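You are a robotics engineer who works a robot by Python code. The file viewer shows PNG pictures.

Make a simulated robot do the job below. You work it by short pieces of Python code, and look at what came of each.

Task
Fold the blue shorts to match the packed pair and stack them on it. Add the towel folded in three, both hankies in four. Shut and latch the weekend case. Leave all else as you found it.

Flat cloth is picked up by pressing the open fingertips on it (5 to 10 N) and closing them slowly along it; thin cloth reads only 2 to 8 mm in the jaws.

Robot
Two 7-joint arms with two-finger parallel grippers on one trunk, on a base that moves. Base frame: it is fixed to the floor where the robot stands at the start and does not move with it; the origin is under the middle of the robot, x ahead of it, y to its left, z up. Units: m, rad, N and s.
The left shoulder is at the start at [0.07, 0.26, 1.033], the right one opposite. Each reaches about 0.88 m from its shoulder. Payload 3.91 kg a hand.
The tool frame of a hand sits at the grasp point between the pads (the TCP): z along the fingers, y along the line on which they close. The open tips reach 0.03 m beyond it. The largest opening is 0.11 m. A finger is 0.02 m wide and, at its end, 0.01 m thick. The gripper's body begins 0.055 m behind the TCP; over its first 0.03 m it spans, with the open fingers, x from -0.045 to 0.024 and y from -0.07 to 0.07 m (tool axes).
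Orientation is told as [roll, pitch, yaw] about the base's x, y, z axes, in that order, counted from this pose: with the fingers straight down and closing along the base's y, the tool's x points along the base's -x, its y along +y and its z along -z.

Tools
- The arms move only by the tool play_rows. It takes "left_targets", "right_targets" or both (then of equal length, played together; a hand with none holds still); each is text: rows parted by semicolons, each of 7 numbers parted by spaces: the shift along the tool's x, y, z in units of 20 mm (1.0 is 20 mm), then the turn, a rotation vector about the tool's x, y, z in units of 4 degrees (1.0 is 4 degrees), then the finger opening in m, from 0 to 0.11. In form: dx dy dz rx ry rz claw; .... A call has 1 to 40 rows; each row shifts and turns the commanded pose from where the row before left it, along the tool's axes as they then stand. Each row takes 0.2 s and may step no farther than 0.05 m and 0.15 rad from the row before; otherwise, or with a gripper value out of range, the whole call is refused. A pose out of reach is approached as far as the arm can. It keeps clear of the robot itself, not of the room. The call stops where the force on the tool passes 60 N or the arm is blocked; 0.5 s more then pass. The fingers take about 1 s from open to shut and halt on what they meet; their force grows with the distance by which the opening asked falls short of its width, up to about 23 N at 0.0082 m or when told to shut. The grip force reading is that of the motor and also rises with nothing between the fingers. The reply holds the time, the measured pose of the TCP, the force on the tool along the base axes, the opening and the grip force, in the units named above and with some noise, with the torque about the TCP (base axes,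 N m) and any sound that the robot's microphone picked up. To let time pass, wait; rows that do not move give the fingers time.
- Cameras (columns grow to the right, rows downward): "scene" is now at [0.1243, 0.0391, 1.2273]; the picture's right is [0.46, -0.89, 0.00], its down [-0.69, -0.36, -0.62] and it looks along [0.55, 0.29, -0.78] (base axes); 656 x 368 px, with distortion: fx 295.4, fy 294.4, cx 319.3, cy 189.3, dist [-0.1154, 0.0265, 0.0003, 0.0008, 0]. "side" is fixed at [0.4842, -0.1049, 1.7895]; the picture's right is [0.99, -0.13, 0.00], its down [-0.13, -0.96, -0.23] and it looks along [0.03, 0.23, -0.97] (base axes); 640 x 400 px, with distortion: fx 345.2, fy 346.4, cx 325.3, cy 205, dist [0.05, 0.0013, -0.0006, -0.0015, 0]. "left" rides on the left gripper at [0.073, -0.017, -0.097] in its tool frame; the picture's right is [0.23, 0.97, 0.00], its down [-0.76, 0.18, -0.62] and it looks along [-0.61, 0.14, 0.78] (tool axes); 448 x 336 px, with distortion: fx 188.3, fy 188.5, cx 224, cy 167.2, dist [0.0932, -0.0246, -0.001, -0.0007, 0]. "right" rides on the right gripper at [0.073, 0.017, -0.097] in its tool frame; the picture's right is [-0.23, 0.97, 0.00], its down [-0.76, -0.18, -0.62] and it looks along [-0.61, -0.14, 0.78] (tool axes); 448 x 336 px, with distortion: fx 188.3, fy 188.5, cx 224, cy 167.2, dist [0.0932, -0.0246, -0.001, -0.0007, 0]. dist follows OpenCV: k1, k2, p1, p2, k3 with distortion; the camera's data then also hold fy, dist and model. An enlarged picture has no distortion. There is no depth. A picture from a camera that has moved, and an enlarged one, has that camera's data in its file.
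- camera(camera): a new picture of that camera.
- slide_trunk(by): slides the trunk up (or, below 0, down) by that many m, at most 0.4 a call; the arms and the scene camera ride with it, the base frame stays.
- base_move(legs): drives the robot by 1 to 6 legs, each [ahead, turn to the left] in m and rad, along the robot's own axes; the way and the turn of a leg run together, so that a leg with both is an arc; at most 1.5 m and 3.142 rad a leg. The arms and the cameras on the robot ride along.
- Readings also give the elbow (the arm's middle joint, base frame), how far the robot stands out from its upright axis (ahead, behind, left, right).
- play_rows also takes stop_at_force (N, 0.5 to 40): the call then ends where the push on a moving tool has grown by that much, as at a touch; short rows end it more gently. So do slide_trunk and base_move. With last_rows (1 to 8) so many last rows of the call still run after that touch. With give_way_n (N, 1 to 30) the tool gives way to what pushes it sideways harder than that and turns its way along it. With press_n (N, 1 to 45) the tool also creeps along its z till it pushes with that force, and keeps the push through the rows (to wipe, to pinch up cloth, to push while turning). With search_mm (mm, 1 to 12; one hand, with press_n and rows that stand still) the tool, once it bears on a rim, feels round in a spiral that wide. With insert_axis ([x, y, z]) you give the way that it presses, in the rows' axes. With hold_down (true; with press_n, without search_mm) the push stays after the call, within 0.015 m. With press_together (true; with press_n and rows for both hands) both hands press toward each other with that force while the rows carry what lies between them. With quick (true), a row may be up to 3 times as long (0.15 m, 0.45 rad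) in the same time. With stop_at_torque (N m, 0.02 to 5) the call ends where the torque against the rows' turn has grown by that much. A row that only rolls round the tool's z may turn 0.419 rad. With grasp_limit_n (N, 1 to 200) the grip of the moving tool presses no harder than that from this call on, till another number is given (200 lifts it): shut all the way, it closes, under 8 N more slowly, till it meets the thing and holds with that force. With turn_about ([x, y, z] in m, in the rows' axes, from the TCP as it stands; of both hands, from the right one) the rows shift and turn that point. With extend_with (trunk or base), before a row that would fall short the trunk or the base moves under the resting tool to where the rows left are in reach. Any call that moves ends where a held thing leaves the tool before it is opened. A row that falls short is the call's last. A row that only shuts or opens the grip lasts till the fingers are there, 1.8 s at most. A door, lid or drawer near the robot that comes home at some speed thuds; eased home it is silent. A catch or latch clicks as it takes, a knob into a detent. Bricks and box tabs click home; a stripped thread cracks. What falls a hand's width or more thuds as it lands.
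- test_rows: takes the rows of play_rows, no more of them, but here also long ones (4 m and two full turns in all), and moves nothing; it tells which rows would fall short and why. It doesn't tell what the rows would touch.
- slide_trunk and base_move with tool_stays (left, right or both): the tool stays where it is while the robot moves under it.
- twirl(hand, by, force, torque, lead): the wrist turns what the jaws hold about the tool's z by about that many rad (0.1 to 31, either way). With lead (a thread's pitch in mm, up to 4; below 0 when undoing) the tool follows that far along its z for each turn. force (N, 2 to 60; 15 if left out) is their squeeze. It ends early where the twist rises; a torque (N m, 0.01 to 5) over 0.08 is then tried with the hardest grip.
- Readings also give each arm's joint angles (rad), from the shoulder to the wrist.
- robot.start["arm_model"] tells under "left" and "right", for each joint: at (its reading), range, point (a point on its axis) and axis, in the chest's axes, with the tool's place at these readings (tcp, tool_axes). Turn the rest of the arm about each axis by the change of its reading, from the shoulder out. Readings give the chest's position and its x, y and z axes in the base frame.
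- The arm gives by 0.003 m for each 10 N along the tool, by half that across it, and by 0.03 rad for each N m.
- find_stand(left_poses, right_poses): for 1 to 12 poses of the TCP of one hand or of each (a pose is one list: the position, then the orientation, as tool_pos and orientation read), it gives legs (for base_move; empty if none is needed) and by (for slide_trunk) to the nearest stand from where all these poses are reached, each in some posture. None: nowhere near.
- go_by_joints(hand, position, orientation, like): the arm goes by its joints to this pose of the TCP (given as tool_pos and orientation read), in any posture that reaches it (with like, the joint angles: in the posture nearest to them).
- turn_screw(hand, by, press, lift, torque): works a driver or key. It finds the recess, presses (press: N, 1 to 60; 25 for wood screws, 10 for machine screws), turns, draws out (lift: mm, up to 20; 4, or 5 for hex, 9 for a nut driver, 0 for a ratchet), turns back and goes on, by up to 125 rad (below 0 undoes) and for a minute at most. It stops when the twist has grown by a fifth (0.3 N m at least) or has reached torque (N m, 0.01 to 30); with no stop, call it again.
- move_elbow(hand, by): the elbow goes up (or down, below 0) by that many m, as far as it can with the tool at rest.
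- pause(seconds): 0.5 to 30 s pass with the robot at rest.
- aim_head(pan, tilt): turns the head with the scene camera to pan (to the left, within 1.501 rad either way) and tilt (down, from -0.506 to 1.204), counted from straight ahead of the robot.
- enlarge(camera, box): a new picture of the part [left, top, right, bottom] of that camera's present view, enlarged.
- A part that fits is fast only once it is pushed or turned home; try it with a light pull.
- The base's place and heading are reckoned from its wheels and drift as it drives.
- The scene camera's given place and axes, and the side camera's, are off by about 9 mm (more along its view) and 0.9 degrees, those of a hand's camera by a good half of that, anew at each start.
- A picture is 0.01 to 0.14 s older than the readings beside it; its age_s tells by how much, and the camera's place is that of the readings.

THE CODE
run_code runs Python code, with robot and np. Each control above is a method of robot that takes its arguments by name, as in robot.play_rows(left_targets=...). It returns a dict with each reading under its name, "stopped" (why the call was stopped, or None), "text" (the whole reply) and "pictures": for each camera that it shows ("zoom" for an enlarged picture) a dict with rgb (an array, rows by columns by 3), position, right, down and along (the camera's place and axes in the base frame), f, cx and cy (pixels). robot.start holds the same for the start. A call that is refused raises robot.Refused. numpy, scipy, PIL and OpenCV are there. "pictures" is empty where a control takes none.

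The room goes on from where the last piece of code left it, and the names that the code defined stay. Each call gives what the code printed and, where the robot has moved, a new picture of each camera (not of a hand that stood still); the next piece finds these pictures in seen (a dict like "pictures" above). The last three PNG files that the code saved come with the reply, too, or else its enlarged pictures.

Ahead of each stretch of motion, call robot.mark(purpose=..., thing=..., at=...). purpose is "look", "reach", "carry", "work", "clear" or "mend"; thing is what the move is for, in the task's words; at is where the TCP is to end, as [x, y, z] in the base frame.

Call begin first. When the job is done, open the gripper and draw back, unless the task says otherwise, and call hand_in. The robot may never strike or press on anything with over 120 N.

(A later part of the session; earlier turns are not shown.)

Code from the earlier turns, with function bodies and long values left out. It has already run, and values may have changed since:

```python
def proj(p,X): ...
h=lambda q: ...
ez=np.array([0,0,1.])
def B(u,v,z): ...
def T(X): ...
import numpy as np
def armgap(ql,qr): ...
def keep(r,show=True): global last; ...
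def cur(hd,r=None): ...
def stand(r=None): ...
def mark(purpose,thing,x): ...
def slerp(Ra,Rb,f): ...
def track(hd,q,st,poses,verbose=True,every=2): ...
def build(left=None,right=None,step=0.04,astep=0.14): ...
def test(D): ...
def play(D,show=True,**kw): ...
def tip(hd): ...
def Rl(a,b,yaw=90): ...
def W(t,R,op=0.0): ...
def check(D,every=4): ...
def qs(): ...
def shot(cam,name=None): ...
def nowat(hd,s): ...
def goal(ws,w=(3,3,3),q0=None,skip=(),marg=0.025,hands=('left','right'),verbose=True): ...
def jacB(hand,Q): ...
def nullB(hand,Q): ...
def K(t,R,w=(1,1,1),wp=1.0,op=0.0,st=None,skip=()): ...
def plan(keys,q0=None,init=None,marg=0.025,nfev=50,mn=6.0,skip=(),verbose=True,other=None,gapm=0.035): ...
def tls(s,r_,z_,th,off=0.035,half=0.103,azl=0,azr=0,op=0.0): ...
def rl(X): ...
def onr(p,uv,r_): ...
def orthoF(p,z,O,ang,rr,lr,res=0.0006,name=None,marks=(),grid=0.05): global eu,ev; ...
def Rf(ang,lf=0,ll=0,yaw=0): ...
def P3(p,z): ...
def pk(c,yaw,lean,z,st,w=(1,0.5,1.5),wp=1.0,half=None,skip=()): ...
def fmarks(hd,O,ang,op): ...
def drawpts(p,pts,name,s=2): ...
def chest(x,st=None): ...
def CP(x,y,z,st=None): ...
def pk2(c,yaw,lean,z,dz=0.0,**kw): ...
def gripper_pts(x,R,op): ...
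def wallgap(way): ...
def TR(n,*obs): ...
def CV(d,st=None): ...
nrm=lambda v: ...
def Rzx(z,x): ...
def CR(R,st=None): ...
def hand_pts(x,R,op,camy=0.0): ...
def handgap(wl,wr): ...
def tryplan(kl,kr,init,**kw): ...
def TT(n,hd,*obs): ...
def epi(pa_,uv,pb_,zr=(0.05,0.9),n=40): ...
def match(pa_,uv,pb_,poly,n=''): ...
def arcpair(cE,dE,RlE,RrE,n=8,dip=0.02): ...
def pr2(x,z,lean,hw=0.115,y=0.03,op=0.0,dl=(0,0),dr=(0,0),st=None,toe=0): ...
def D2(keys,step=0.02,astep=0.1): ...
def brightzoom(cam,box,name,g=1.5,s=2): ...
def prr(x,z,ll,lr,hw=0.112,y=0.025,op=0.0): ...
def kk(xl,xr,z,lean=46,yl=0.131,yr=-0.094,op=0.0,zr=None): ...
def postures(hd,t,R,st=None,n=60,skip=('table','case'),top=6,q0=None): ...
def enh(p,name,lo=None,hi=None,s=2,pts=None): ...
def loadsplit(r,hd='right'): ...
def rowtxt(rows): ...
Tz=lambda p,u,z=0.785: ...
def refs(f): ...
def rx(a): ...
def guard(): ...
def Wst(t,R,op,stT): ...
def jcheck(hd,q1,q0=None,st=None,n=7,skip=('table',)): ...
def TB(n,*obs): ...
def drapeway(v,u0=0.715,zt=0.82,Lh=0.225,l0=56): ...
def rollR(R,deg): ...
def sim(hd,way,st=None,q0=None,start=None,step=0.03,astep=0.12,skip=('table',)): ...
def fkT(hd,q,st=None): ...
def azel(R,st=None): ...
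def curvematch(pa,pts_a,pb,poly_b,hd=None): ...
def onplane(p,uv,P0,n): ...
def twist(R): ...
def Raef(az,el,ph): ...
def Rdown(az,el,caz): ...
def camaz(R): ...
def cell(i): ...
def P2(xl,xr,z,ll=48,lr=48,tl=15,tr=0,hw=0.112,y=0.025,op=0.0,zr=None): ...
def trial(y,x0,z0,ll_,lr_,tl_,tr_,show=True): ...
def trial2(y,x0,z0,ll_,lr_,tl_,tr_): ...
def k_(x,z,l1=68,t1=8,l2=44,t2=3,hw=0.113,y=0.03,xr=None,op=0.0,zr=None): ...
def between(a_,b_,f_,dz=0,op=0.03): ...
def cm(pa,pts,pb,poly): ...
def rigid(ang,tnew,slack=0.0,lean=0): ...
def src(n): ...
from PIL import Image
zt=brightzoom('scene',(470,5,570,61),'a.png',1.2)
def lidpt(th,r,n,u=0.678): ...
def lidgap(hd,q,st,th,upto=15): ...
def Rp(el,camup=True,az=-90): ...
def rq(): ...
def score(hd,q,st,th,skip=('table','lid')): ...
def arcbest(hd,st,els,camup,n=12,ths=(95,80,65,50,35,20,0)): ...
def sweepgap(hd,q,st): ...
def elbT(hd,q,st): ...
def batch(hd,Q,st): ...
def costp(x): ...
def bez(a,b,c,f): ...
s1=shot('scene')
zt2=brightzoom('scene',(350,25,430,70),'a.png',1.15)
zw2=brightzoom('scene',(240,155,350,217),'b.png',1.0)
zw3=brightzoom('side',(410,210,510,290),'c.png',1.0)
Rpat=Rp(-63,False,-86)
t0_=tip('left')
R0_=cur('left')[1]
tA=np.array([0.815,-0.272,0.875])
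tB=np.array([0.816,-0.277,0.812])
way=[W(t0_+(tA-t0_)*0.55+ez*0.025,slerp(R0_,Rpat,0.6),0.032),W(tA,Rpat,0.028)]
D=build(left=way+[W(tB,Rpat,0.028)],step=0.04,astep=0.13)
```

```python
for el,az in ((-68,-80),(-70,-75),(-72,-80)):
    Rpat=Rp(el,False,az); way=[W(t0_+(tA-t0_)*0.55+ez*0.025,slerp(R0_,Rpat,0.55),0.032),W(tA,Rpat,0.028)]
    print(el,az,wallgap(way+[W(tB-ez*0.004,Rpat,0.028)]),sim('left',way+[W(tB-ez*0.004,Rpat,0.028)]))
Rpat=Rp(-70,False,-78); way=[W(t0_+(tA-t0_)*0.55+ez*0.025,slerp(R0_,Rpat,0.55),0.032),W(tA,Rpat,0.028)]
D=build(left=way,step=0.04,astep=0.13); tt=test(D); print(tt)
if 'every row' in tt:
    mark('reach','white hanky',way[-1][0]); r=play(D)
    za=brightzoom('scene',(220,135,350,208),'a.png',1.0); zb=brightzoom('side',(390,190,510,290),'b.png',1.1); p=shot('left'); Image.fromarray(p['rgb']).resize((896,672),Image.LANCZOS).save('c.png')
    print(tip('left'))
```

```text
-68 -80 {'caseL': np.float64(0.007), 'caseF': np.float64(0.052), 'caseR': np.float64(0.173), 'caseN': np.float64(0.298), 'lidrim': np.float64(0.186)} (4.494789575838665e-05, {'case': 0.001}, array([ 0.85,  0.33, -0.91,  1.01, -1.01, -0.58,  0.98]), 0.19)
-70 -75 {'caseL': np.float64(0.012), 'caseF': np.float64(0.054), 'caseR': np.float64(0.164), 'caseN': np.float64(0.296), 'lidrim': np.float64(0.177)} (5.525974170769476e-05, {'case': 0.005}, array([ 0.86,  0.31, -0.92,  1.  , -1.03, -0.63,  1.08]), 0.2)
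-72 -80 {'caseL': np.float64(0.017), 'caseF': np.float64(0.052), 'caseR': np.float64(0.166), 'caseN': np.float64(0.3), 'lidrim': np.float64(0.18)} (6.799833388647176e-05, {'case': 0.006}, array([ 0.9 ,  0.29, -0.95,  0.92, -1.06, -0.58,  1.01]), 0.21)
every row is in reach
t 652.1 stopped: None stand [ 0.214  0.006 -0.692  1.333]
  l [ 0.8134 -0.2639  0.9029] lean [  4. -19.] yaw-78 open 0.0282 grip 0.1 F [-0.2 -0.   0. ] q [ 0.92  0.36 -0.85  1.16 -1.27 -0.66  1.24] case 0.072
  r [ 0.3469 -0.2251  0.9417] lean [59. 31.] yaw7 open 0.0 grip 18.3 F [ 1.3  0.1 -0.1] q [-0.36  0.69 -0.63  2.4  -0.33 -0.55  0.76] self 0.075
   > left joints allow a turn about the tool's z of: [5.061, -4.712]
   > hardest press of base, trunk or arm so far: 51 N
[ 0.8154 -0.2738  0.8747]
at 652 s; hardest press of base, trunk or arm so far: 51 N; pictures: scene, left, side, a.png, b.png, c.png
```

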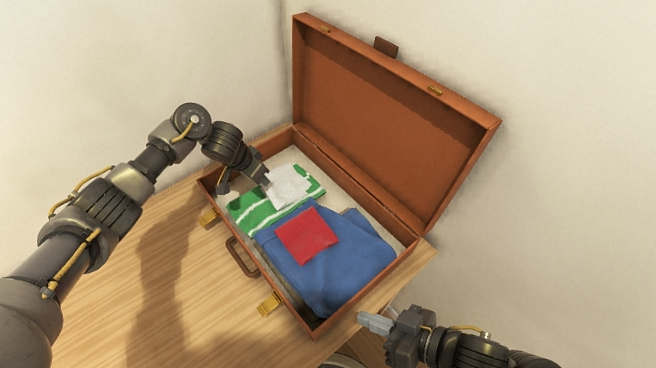

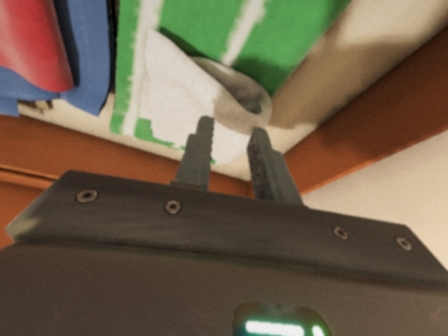

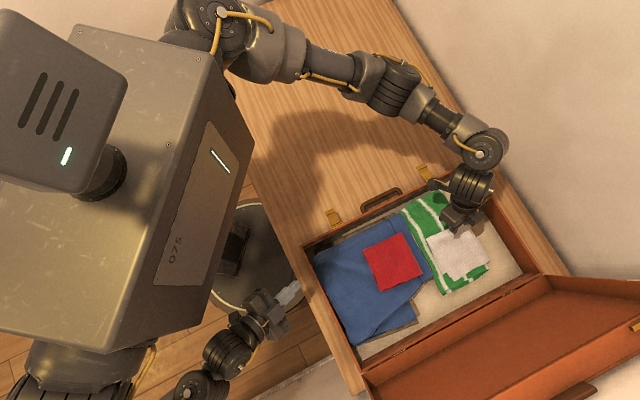

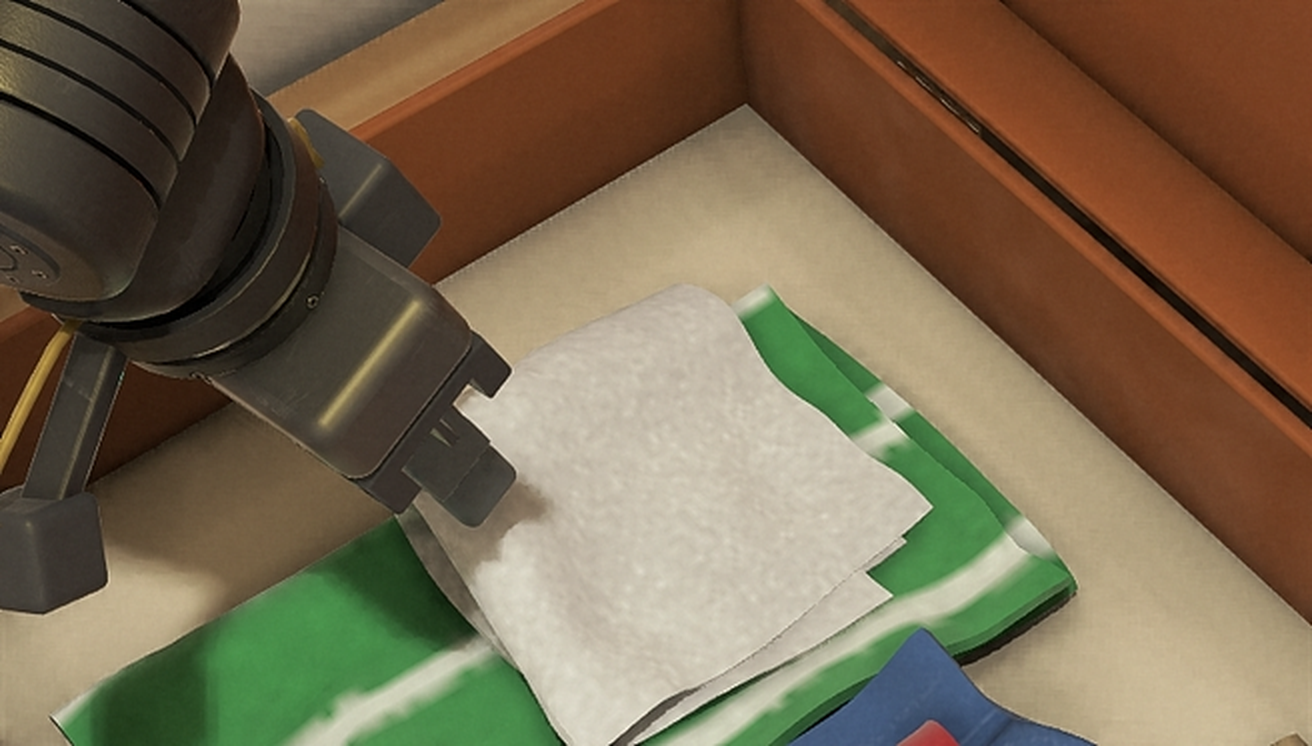

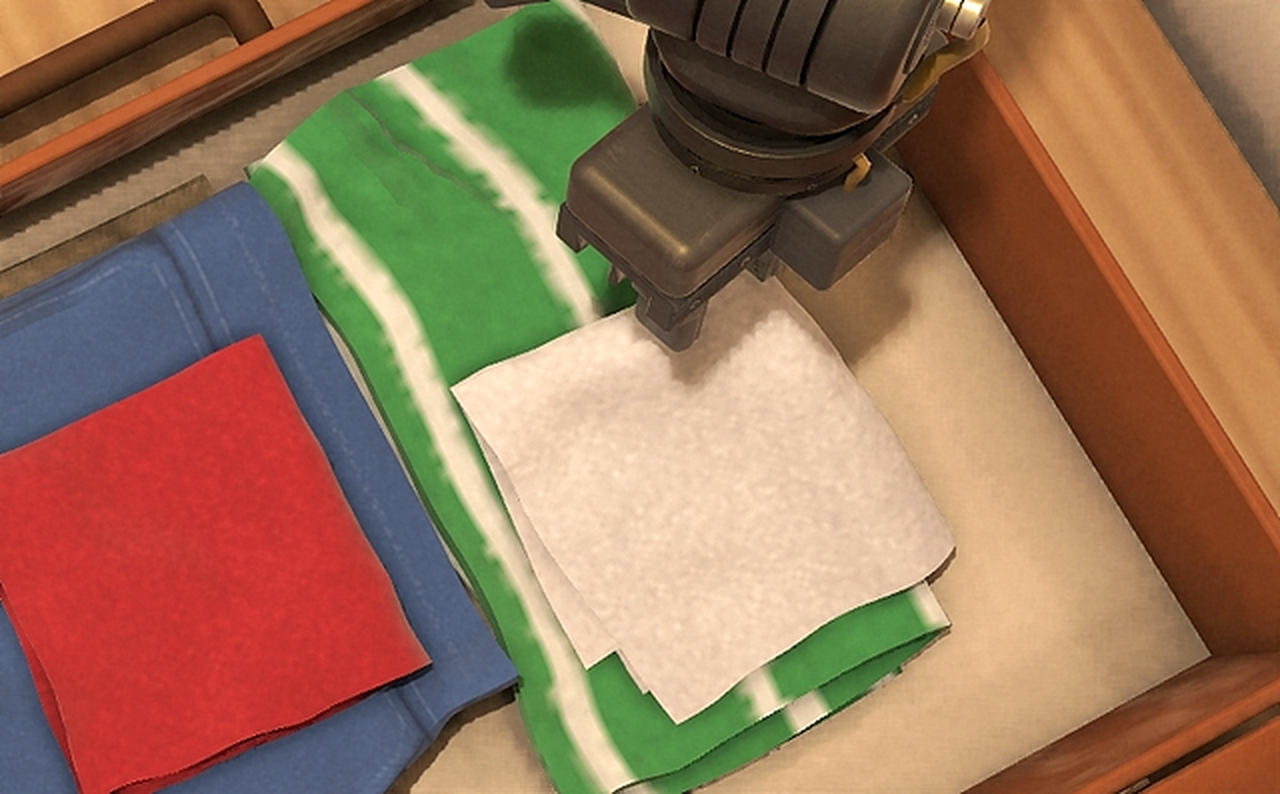

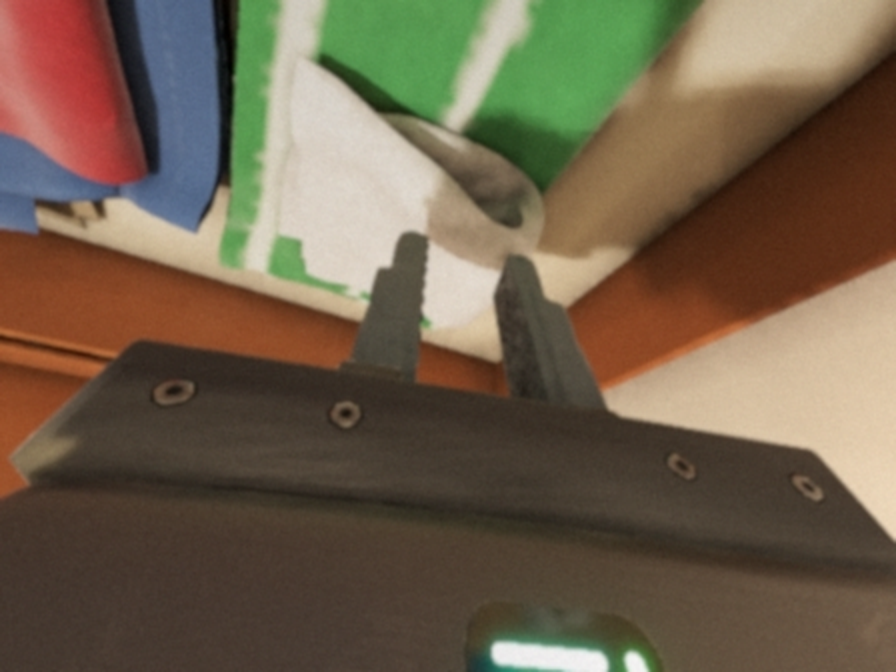

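```python
tB=np.array([0.816,-0.282,0.806])
D=build(left=[W((0.816,-0.281,0.852),Rpat,0.028),W(tB,Rpat,0.028)],step=0.008)
mark('work','white hanky',D['left'][-1][0]); r=play(D,stop_at_force=6); print(tip('left'))
za=brightzoom('scene',(220,135,350,208),'a.png',1.0); p=shot('left'); Image.fromarray(p['rgb']).resize((896,672),Image.LANCZOS).save('c.png')
```

```text
t 655.5 stopped: None stand [ 0.214  0.007 -0.692  1.333]
  l [ 0.8141 -0.2708  0.8346] lean [  4. -19.] yaw-78 open 0.0282 grip 0.1 F [-0.7 -0.1  1.2] q [ 0.87  0.3  -0.92  0.96 -1.02 -0.61  1.02] case 0.003
  r [ 0.3468 -0.2243  0.9418] lean [59. 31.] yaw7 open 0.0 grip 18.1 F [ 0.5 -0.3  0.1] q [-0.36  0.69 -0.63  2.4  -0.33 -0.55  0.76] self 0.075
   > left joints allow a turn about the tool's z of: [5.061, -4.014]
   > hardest press of base, trunk or arm so far: 51 N
[ 0.8163 -0.2807  0.8064]
at 656 s; hardest press of base, trunk or arm so far: 51 N; pictures: scene, left, side, a.png, c.png
```

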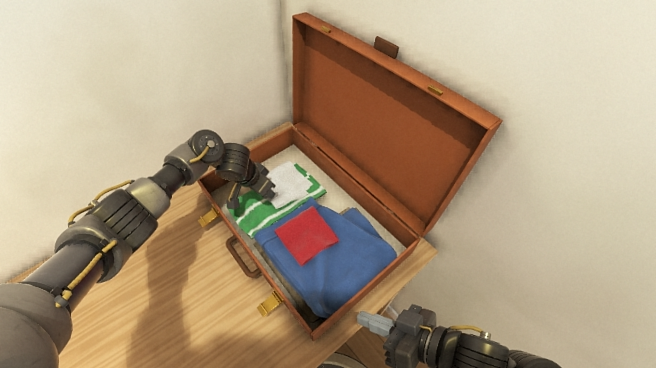

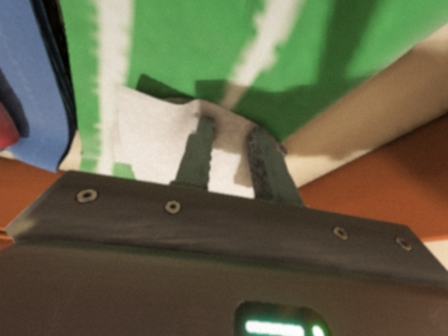

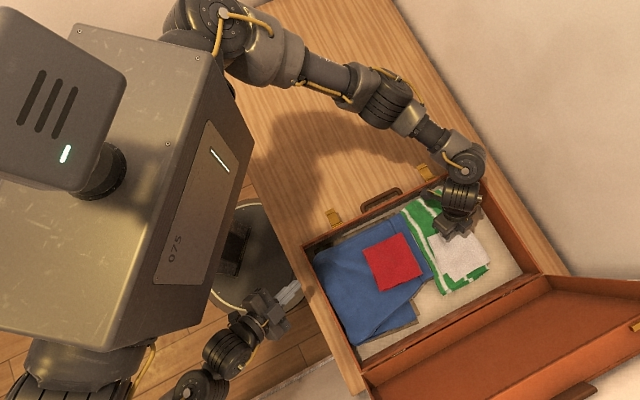

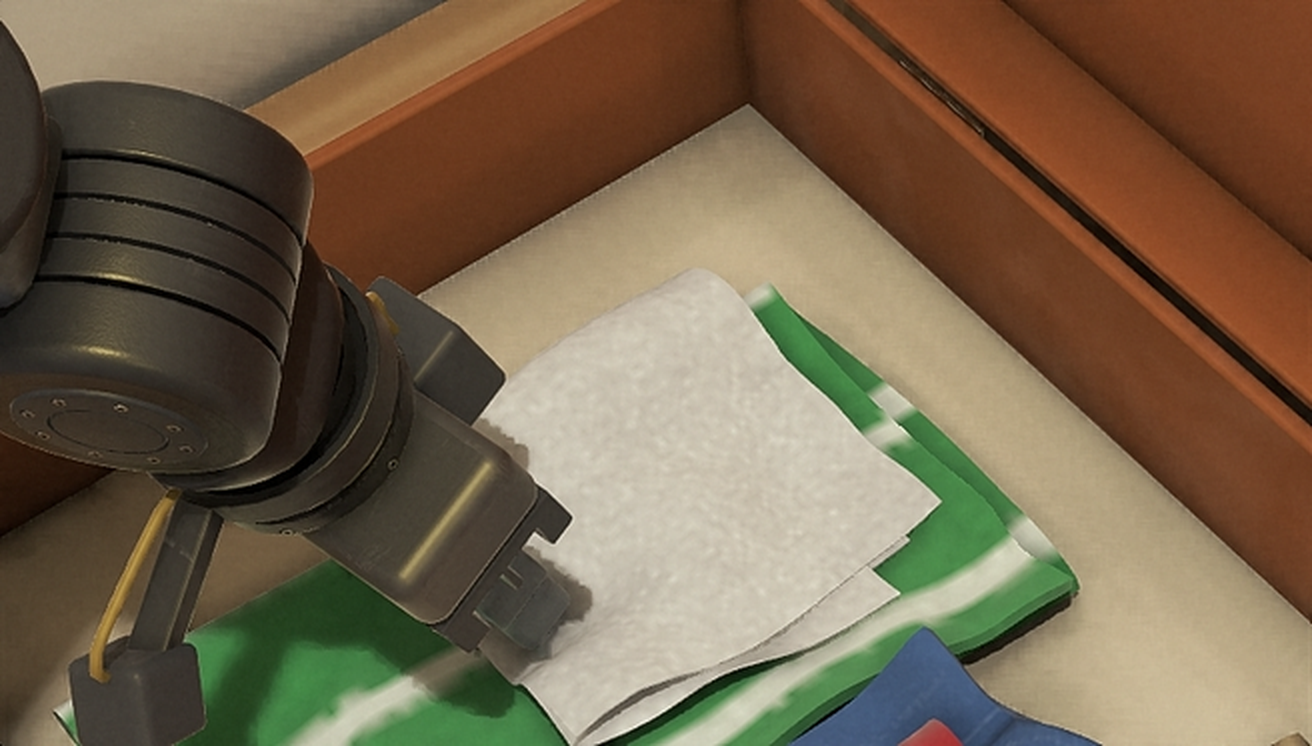

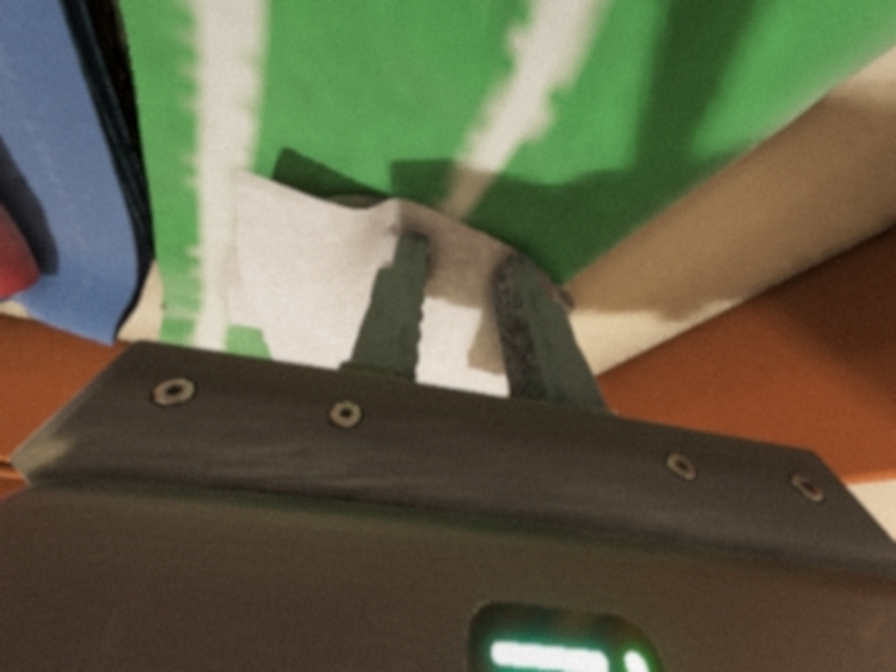

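```python
D=build(left=[W((0.816,-0.283,0.798),Rpat,0.028)],step=0.002)
r=play(D,stop_at_force=4); print(tip('left'))
Rm=Rp(-58,False,-81)
D=build(left=[W((0.816,-0.281,0.83),Rpat,0.028),W((0.81,-0.28,0.87),Rpat,0.032),W((0.795,-0.285,0.93),Rm,0.04)],step=0.03)
mark('clear','white hanky',D['left'][-1][0]); r=play(D)
za=brightzoom('scene',(220,135,350,208),'a.png',1.0); p=shot('left'); Image.fromarray(p['rgb']).resize((896,672),Image.LANCZOS).save('c.png')
```

```text
t 657.2 stopped: stopped in row 5 (left hand): the force on the tool changed by as much as was asked; the commanded pose now lies on the row's line, as far along as the tool got stand [ 0.214  0.007 -0.692  1.333]
  l [ 0.8141 -0.2717  0.8314] lean [  4. -19.] yaw-78 open 0.0282 grip 0.1 F [-0.6  0.5  4. ] q [ 0.87  0.3  -0.93  0.95 -1.01 -0.6   1.01] case -0.000
  r [ 0.3468 -0.2242  0.9418] lean [59. 31.] yaw7 open 0.0 grip 18.0 F [ 0.6 -0.2  0.1] q [-0.36  0.69 -0.63  2.4  -0.33 -0.55  0.76] self 0.075
   > left joints allow a turn about the tool's z of: [5.061, -4.014]
   > hardest press of base, trunk or arm so far: 51 N
   > stopped in row 5 (left hand): the force on the tool changed by as much as was asked; the commanded pose now lies on the row's line, as far along as the tool got
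[ 0.8163 -0.2817  0.8032]
t 659.1 stopped: None stand [ 0.215  0.007 -0.692  1.333]
  l [ 0.7926 -0.2679  0.9544] lean [  6. -32.] yaw-81 open 0.0402 grip 0.0 F [-0.4  0.3  0.3] q [ 0.83  0.45 -0.75  1.48 -1.22 -0.65  1.27] case 0.098
  r [ 0.3469 -0.2241  0.9419] lean [59. 31.] yaw7 open 0.0 grip 18.0 F [ 0.6  0.1 -0.1] q [-0.36  0.69 -0.63  2.4  -0.33 -0.55  0.76] self 0.075
   > left joints allow a turn about the tool's z of: [5.061, -1.92]
   > hardest press of base, trunk or arm so far: 51 N
at 659 s; hardest press of base, trunk or arm so far: 51 N; pictures: scene, left, side, a.png, c.png
```

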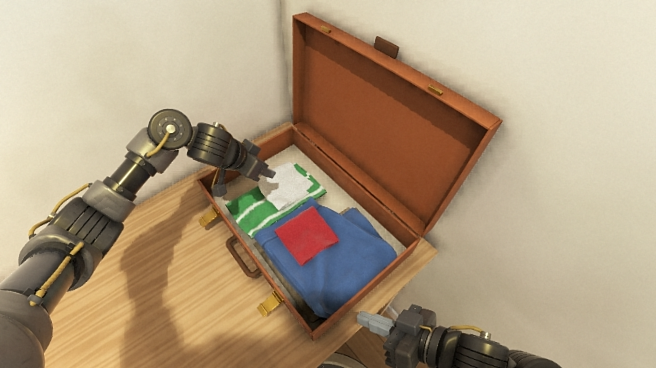

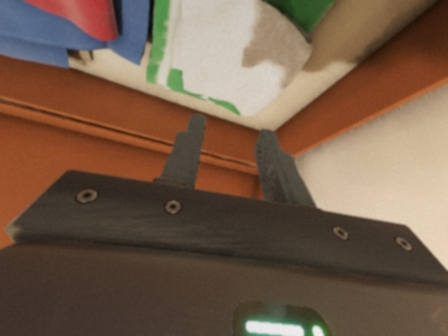

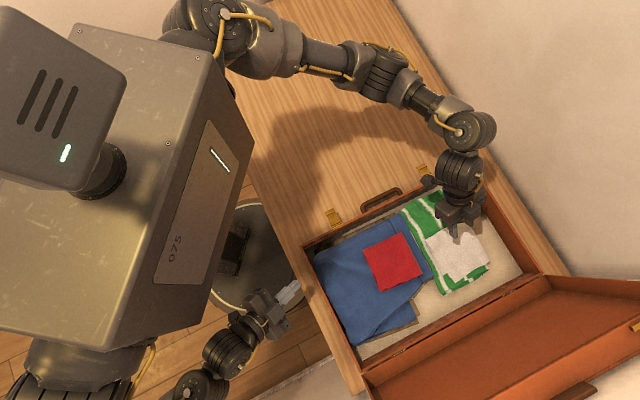

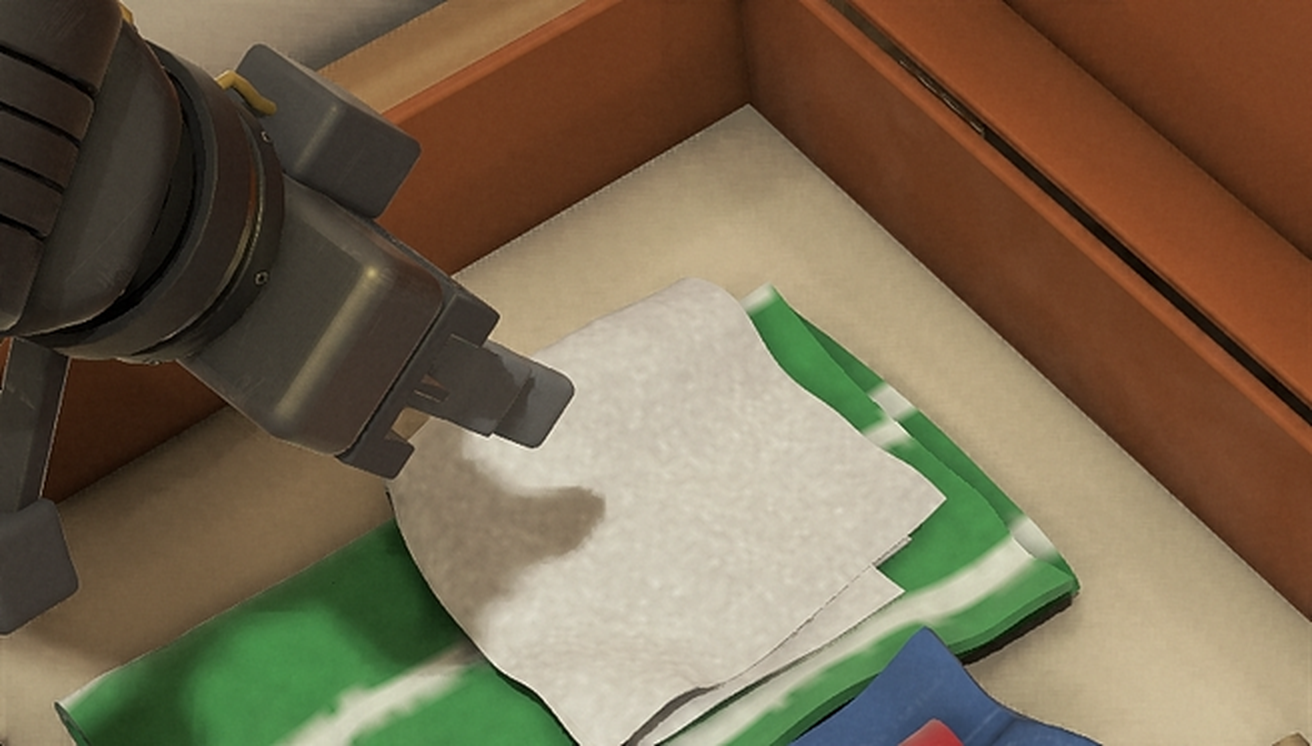

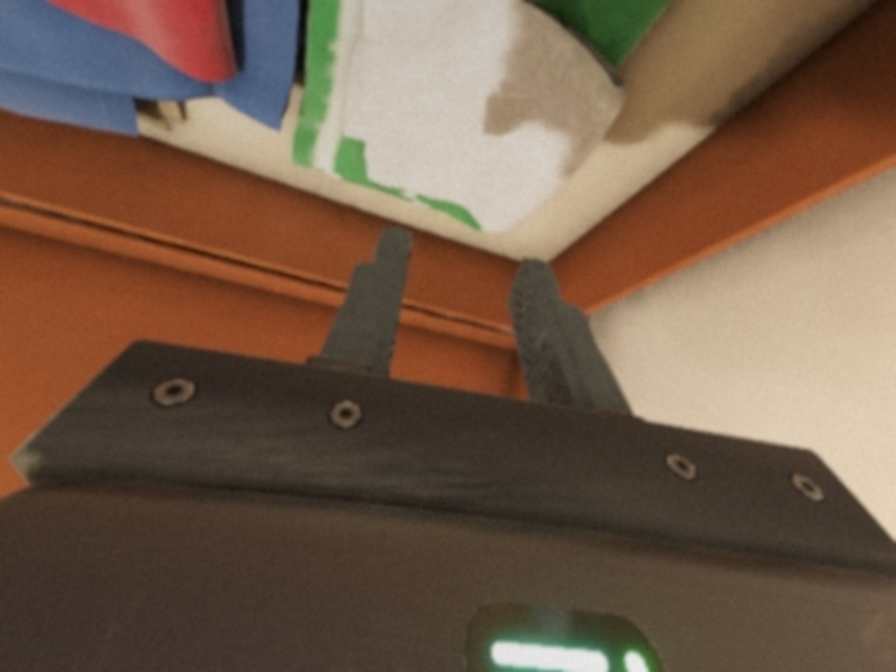

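```python
Rg=Rp(-20,False); tG=np.array([0.679,-0.557,1.228]); tP=tG-Rg[:,2]*0.06
t0_=tip('left'); R0_=cur('left')[1]
way=[W((0.76,-0.315,1.03),slerp(R0_,Rg,0.4),0.055),W((0.715,-0.375,1.15),slerp(R0_,Rg,0.75),0.07),W((0.688,-0.445,1.235),Rg,0.078),W(tP,Rg,0.078)]
print(wallgap(way))
def pitch(th): return np.interp(th,[0,75,95],[-8,0,-20])
arc=[W(lidpt(th,0.363,0.046,0.679),Rp(pitch(th),False),0) for th in (90,85,80,75,65,55,45,35,25,15,5,0)]
D=build(left=way+[W(tG,Rg,0.078)],step=0.045,astep=0.14); check(D,3)
Q=track('left',qs()['left'],stand(),D['left'],verbose=False)
Q2=track('left',Q[-1],stand(),arc,every=1)
print([round(armgap(q,qs()['right']),3) for q in Q2])
```

```text
{'caseL': np.float64(0.17), 'caseF': np.float64(0.203), 'caseR': np.float64(0.22), 'caseN': np.float64(0.332), 'lidrim': np.float64(0.164)}
13 every row is in reach
l 0 [ 0.781 -0.276  0.986] e0.000 [ 0.82  0.46 -0.72  1.58 -1.22 -0.64  1.31] elb [0.74 0.11 1.11] cam 0.105 case 0.119
l 3 [ 0.744 -0.312  1.088] e0.000 [ 0.85  0.44 -0.63  1.8  -1.2  -0.61  1.4 ] elb [0.74 0.1  1.12] cam 0.108 self 0.163
l 6 [ 0.705 -0.372  1.192] e0.000 [ 0.97  0.31 -0.61  1.83 -1.15 -0.64  1.43] elb [0.74 0.04 1.15] cam 0.109 lid 0.144
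l 9 [ 0.684 -0.445  1.252] e0.000 [ 1.07  0.15 -0.62  1.66 -1.01 -0.66  1.29] elb [ 0.72 -0.03  1.17] lid 0.086 cam 0.106
l 12 [ 0.679 -0.529  1.238] e0.000 [ 1.13 -0.   -0.71  1.32 -0.78 -0.6   1.04] elb [ 0.69 -0.08  1.19] lid 0.008 wallR 0.075
gap 0.352
l 0 [ 0.679 -0.496  1.239] e0.000 [ 1.03  0.07 -0.69  1.5  -0.73 -0.6   1.04] elb [ 0.7  -0.05  1.16] lid 0.034 cam 0.102
l 1 [ 0.679 -0.464  1.239] e0.000 [ 0.94  0.14 -0.67  1.65 -0.67 -0.59  1.01] elb [ 0.7  -0.01  1.13] lid 0.065 cam 0.102
l 2 [ 0.679 -0.431  1.236] e0.000 [ 0.85  0.2  -0.64  1.78 -0.59 -0.55  0.96] elb [0.7  0.02 1.1 ] lid 0.097 cam 0.102
l 3 [ 0.679 -0.399  1.231] e0.000 [ 0.74  0.26 -0.62  1.88 -0.5  -0.49  0.9 ] elb [0.69 0.05 1.08] cam 0.103 self 0.127
l 4 [ 0.679 -0.337  1.217] e0.000 [ 0.65  0.39 -0.57  2.05 -0.55 -0.5   0.99] elb [0.7  0.11 1.07] cam 0.104 self 0.143
l 5 [ 0.679 -0.278  1.193] e0.000 [ 0.53  0.53 -0.52  2.19 -0.55 -0.45  1.03] elb [0.7  0.18 1.06] cam 0.106 self 0.159
l 6 [ 0.679 -0.225  1.159] e0.000 [ 0.36  0.65 -0.46  2.26 -0.5  -0.36  0.99] elb [0.68 0.25 1.05] cam 0.108 self 0.177
l 7 [ 0.679 -0.178  1.116] e0.000 [ 0.16  0.75 -0.4   2.27 -0.42 -0.24  0.89] elb [0.65 0.31 1.06] cam 0.110 case 0.155
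l 8 [ 0.679 -0.14   1.066] e0.000 [-0.02  0.8  -0.36  2.22 -0.34 -0.09  0.77] elb [0.62 0.35 1.06] cam 0.113 case 0.134
l 9 [ 0.679 -0.11   1.01 ] e0.000 [-0.14  0.81 -0.35  2.11 -0.29  0.06  0.65] elb [0.6  0.37 1.06] cam 0.116 case 0.125
l 10 [ 0.679 -0.092  0.949] e0.000 [-0.19  0.78 -0.38  1.95 -0.28  0.2   0.54] elb [0.58 0.38 1.06] case 0.118 cam 0.119
l 11 [ 0.679 -0.086  0.918] e0.000 [-0.19  0.76 -0.41  1.86 -0.27  0.26  0.48] elb [0.57 0.37 1.05] case 0.105 cam 0.121
[0.356, 0.358, 0.349, 0.341, 0.335, 0.33, 0.324, 0.32, 0.32, 0.324, 0.334, 0.34]
at 659 s; hardest press of base, trunk or arm so far: 51 N; pictures: scene, side
```

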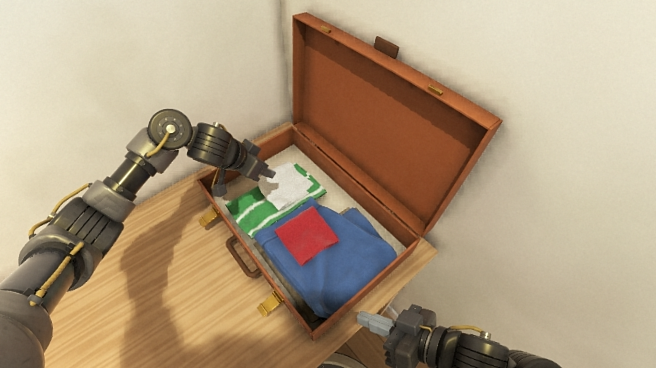

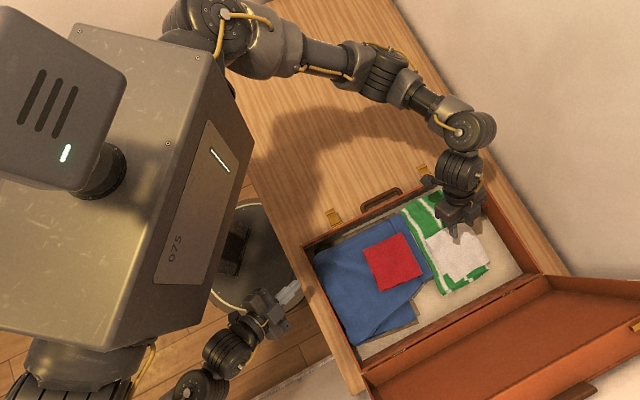

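```python
D=build(left=way,step=0.045,astep=0.14)
mark('reach','weekend case lid',way[-1][0]); r=play(D); print(tip('left'))
za=brightzoom('scene',(330,10,430,66),'a.png',1.15); pl=shot('left'); Image.fromarray(pl['rgb']).resize((896,672),Image.LANCZOS).save('b.png')
zb=brightzoom('side',(400,200,510,285),'c.png',1.1)
```

```text
t 662.0 stopped: None stand [ 0.215  0.008 -0.692  1.333]
  l [ 0.68   -0.472   1.2587] lean [  0. -70.] yaw-90 open 0.0782 grip 0.0 F [-0.4  0.3  0.2] q [ 1.1   0.1  -0.65  1.56 -0.96 -0.66  1.23] lid 0.065
  r [ 0.3471 -0.2238  0.9419] lean [59. 31.] yaw7 open 0.0 grip 18.2 F [ 0.6 -0.   0.1] q [-0.36  0.69 -0.63  2.4  -0.33 -0.55  0.76] self 0.075
   > left joints allow a turn about the tool's z of: [5.236, -2.269]
   > hardest press of base, trunk or arm so far: 51 N
[ 0.68   -0.5002  1.2485]
at 662 s; hardest press of base, trunk or arm so far: 51 N; pictures: scene, left, side, a.png, b.png, c.png
```

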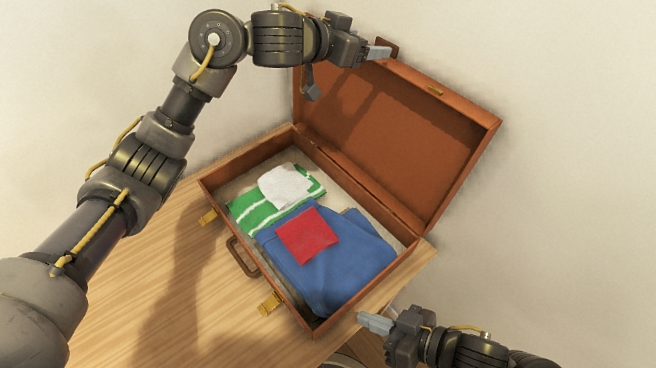

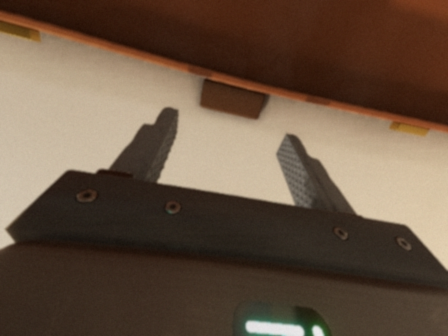

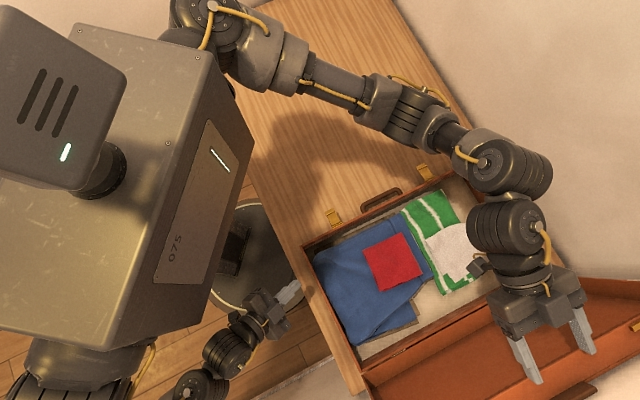

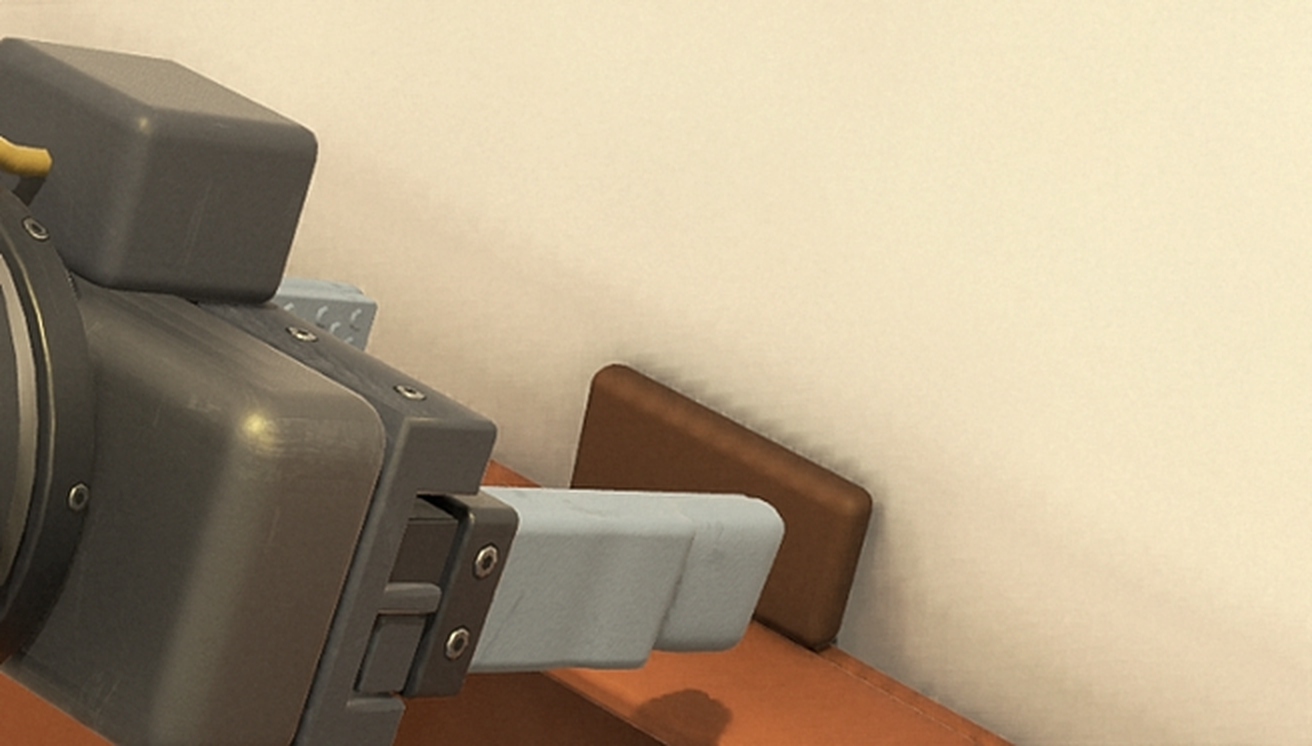

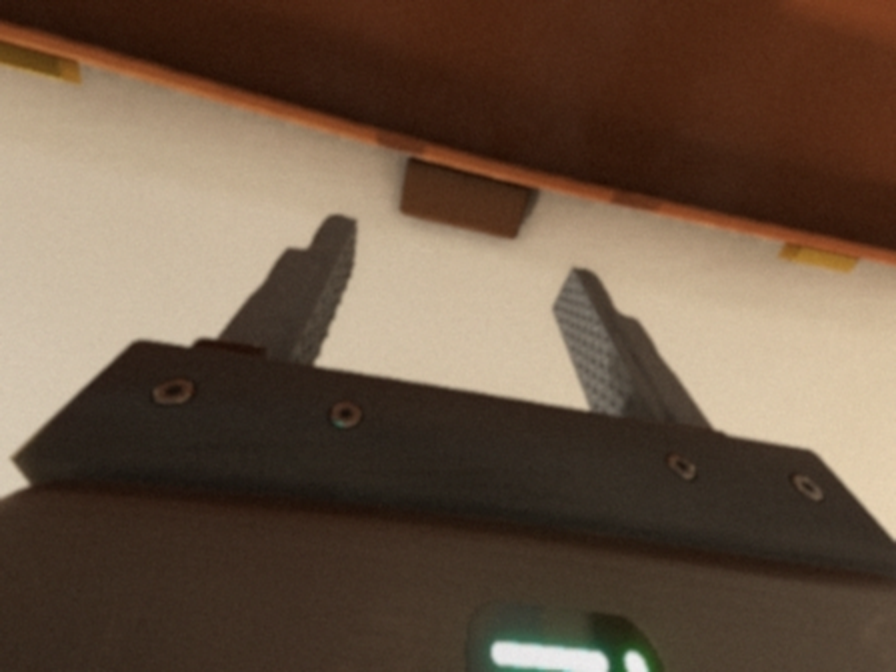

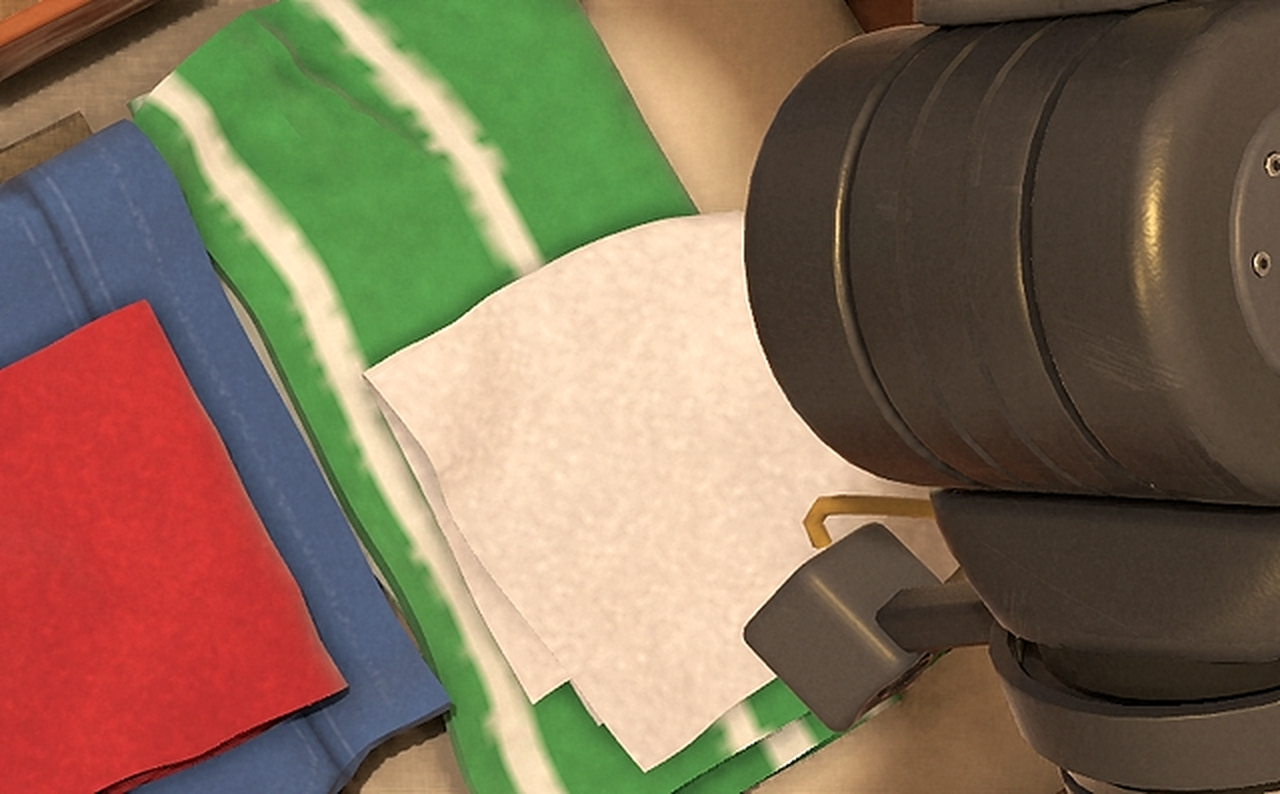

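```python
zl=brightzoom('left',(150,50,320,178),'a.png',1.5)
zw4=brightzoom('scene',(240,155,350,217),'b.png',1.15)
x,R=cur('left'); op=last['left_opening']
for sx in (-1,1):
  for sy in (-1,1):
    P=x+R@np.array([0.01*sx,sy*op/2,0.03]); P2=x+R@np.array([0.01*sx,sy*(op/2+0.01),0.03])
    print(sx,sy,P.round(4),'scene',(np.array(proj(za,B(*P)))*2).round(0),(np.array(proj(za,B(*P2)))*2).round(0),'left',(np.array(proj(zl,B(*P)))*2).round(0))
```

```text
-1 -1 [ 0.6409 -0.5037  1.258 ] scene [740. 487.] [789. 513.] left [139. 440.]
-1 1 [ 0.7191 -0.5036  1.2579] scene [383. 300.] [340. 277.] left [646. 541.]
1 -1 [ 0.6409 -0.4969  1.2392] scene [688. 621.] [735. 647.] left [150. 310.]
1 1 [ 0.7191 -0.4968  1.2391] scene [342. 429.] [301. 406.] left [698. 429.]
at 662 s; hardest press of base, trunk or arm so far: 51 N; pictures: a.png, b.png
```

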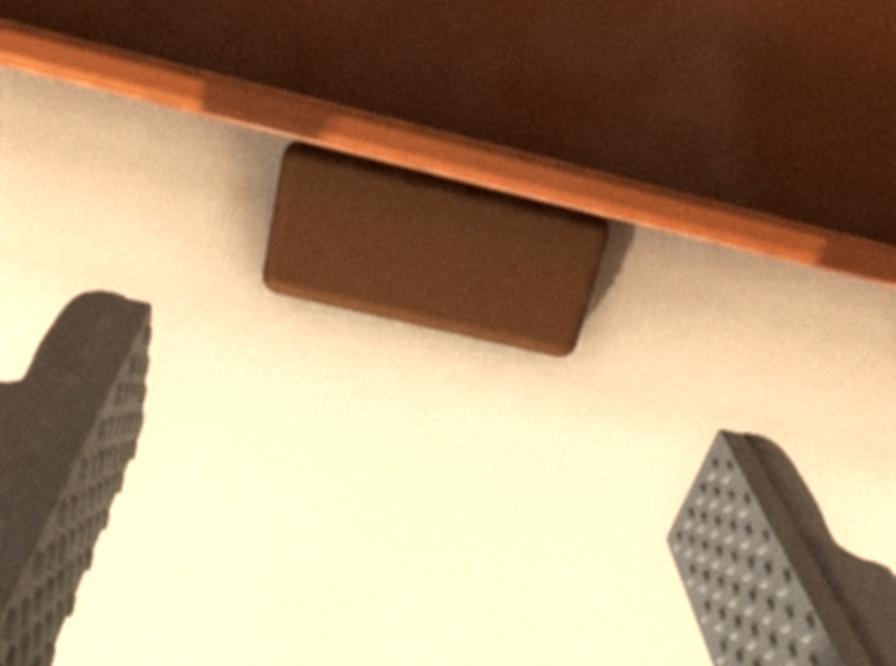

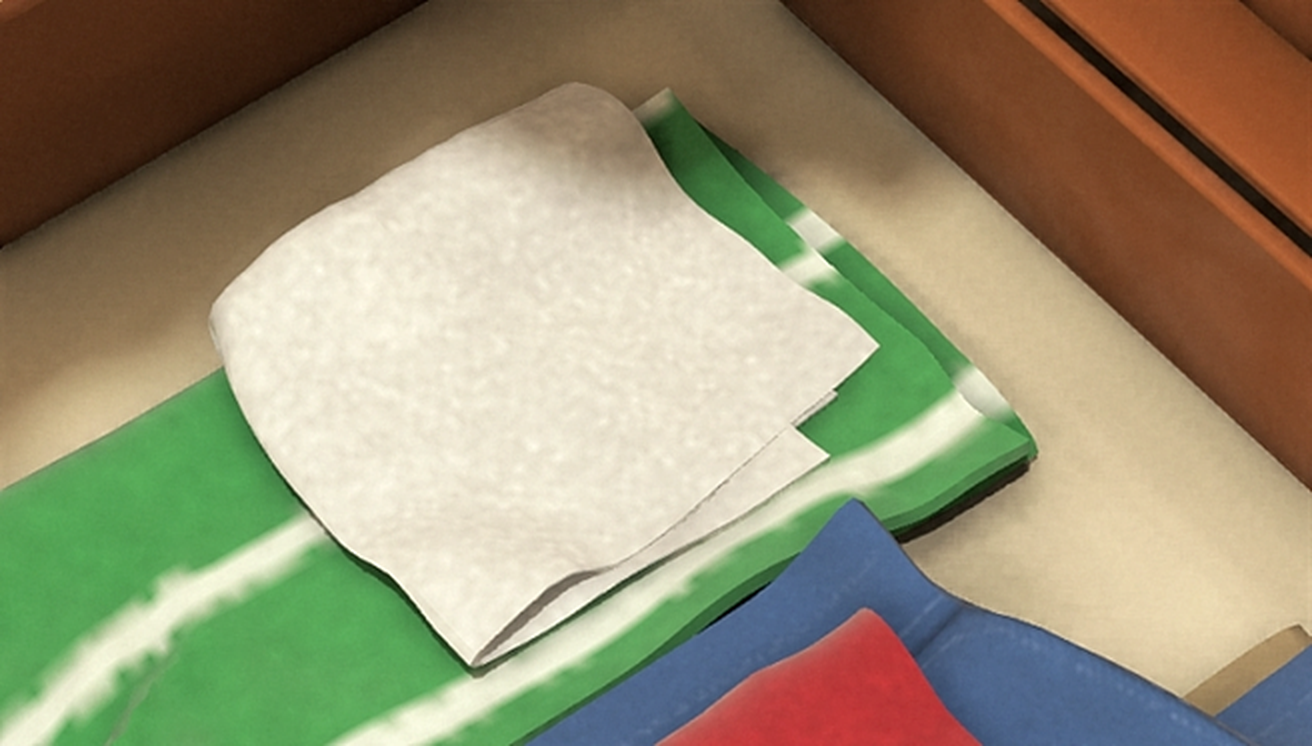

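```python
TB('TN',(za,h((850,510))),(zl,h((275,277))))
TB('TF',(za,h((603,392))),(zl,h((566,341))))
# outer silhouettes in the hand camera on the plane v=-0.549
def onv(p,px,v):
    o=T(p['position']); a=Tz(p,px,1.0); d=a-o; return o+d*(v-o[1])/d[1]
for px in ((264,280),(574,350),(410,326),(285,150),(607,228)): print(px,onv(zl,px,-0.549).round(4))
# shadow of the tab on the wall
for px in ((632,226),):
    for v in (-0.56,-0.565,-0.57): print(v,onv(zl,px,v).round(4))
for px in ((872,500),(838,640),(828,650),(612,365)):
    for u in (0.649,0.709):
        o=T(za['position']); d=Tz(za,px,1.0)-o; print(px,u,(o+d*(u-o[0])/d[0]).round(4))
```

```text
TN [ 0.655 -0.552  1.233] [0.0002 0.0002]
TF [ 0.71  -0.551  1.232] [0.0008 0.0008]
(264, 280) [ 0.6529 -0.549   1.2337]
(574, 350) [ 0.7122 -0.549   1.2337]
(410, 326) [ 0.6807 -0.549   1.236 ]
(285, 150) [ 0.6527 -0.549   1.2117]
(607, 228) [ 0.7123 -0.549   1.2115]
-0.56 [ 0.7199 -0.56    1.2092]
-0.565 [ 0.7214 -0.565   1.2087]
-0.57 [ 0.7229 -0.57    1.2083]
(872, 500) 0.649 [ 0.649  -0.5502  1.2371]
(872, 500) 0.709 [ 0.709  -0.6368  1.1838]
(838, 640) 0.649 [ 0.649  -0.5495  1.2133]
(838, 640) 0.709 [ 0.709  -0.6359  1.1557]
(828, 650) 0.649 [ 0.649  -0.5472  1.2123]
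(828, 650) 0.709 [ 0.709  -0.6332  1.1545]
(612, 365) 0.649 [ 0.649  -0.4785  1.2813]
(612, 365) 0.709 [ 0.709  -0.5519  1.2361]
at 662 s; hardest press of base, trunk or arm so far: 51 N; pictures: none, as the robot has not moved
```

```python
tG=np.array([0.682,-0.5595,1.2235])
D=build(left=[W(tG-Rg[:,2]*0.03,Rg,0.075),W(tG,Rg,0.075)],step=0.008)
mark('reach','weekend case lid',D['left'][-1][0]); r=play(D,stop_at_force=3); print(tip('left'))
za=brightzoom('scene',(350,22,430,67),'a.png',1.15); zl=brightzoom('left',(150,60,320,188),'b.png',1.5)
```

```text
t 665.1 stopped: stopped in row 9 (left hand): the force on the tool changed by as much as was asked; the commanded pose now lies on the row's line, as far along as the tool got stand [ 0.215  0.007 -0.692  1.333]
  l [ 0.6818 -0.5242  1.2357] lean [  0. -70.] yaw-90 open 0.0752 grip 0.0 F [-0.5  0.2  0.3] q [ 1.12  0.01 -0.71  1.33 -0.79 -0.6   1.05] lid 0.009
  r [ 0.3469 -0.2241  0.9419] lean [59. 31.] yaw7 open 0.0 grip 18.3 F [0.6 0.4 0.3] q [-0.36  0.69 -0.63  2.4  -0.33 -0.55  0.76] self 0.075
   > left joints allow a turn about the tool's z of: [5.411, -1.745]
   > hardest press of base, trunk or arm so far: 51 N
   > stopped in row 9 (left hand): the force on the tool changed by as much as was asked; the commanded pose now lies on the row's line, as far along as the tool got
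[ 0.6819 -0.5524  1.2253]
at 665 s; hardest press of base, trunk or arm so far: 51 N; pictures: scene, left, side, a.png, b.png
```

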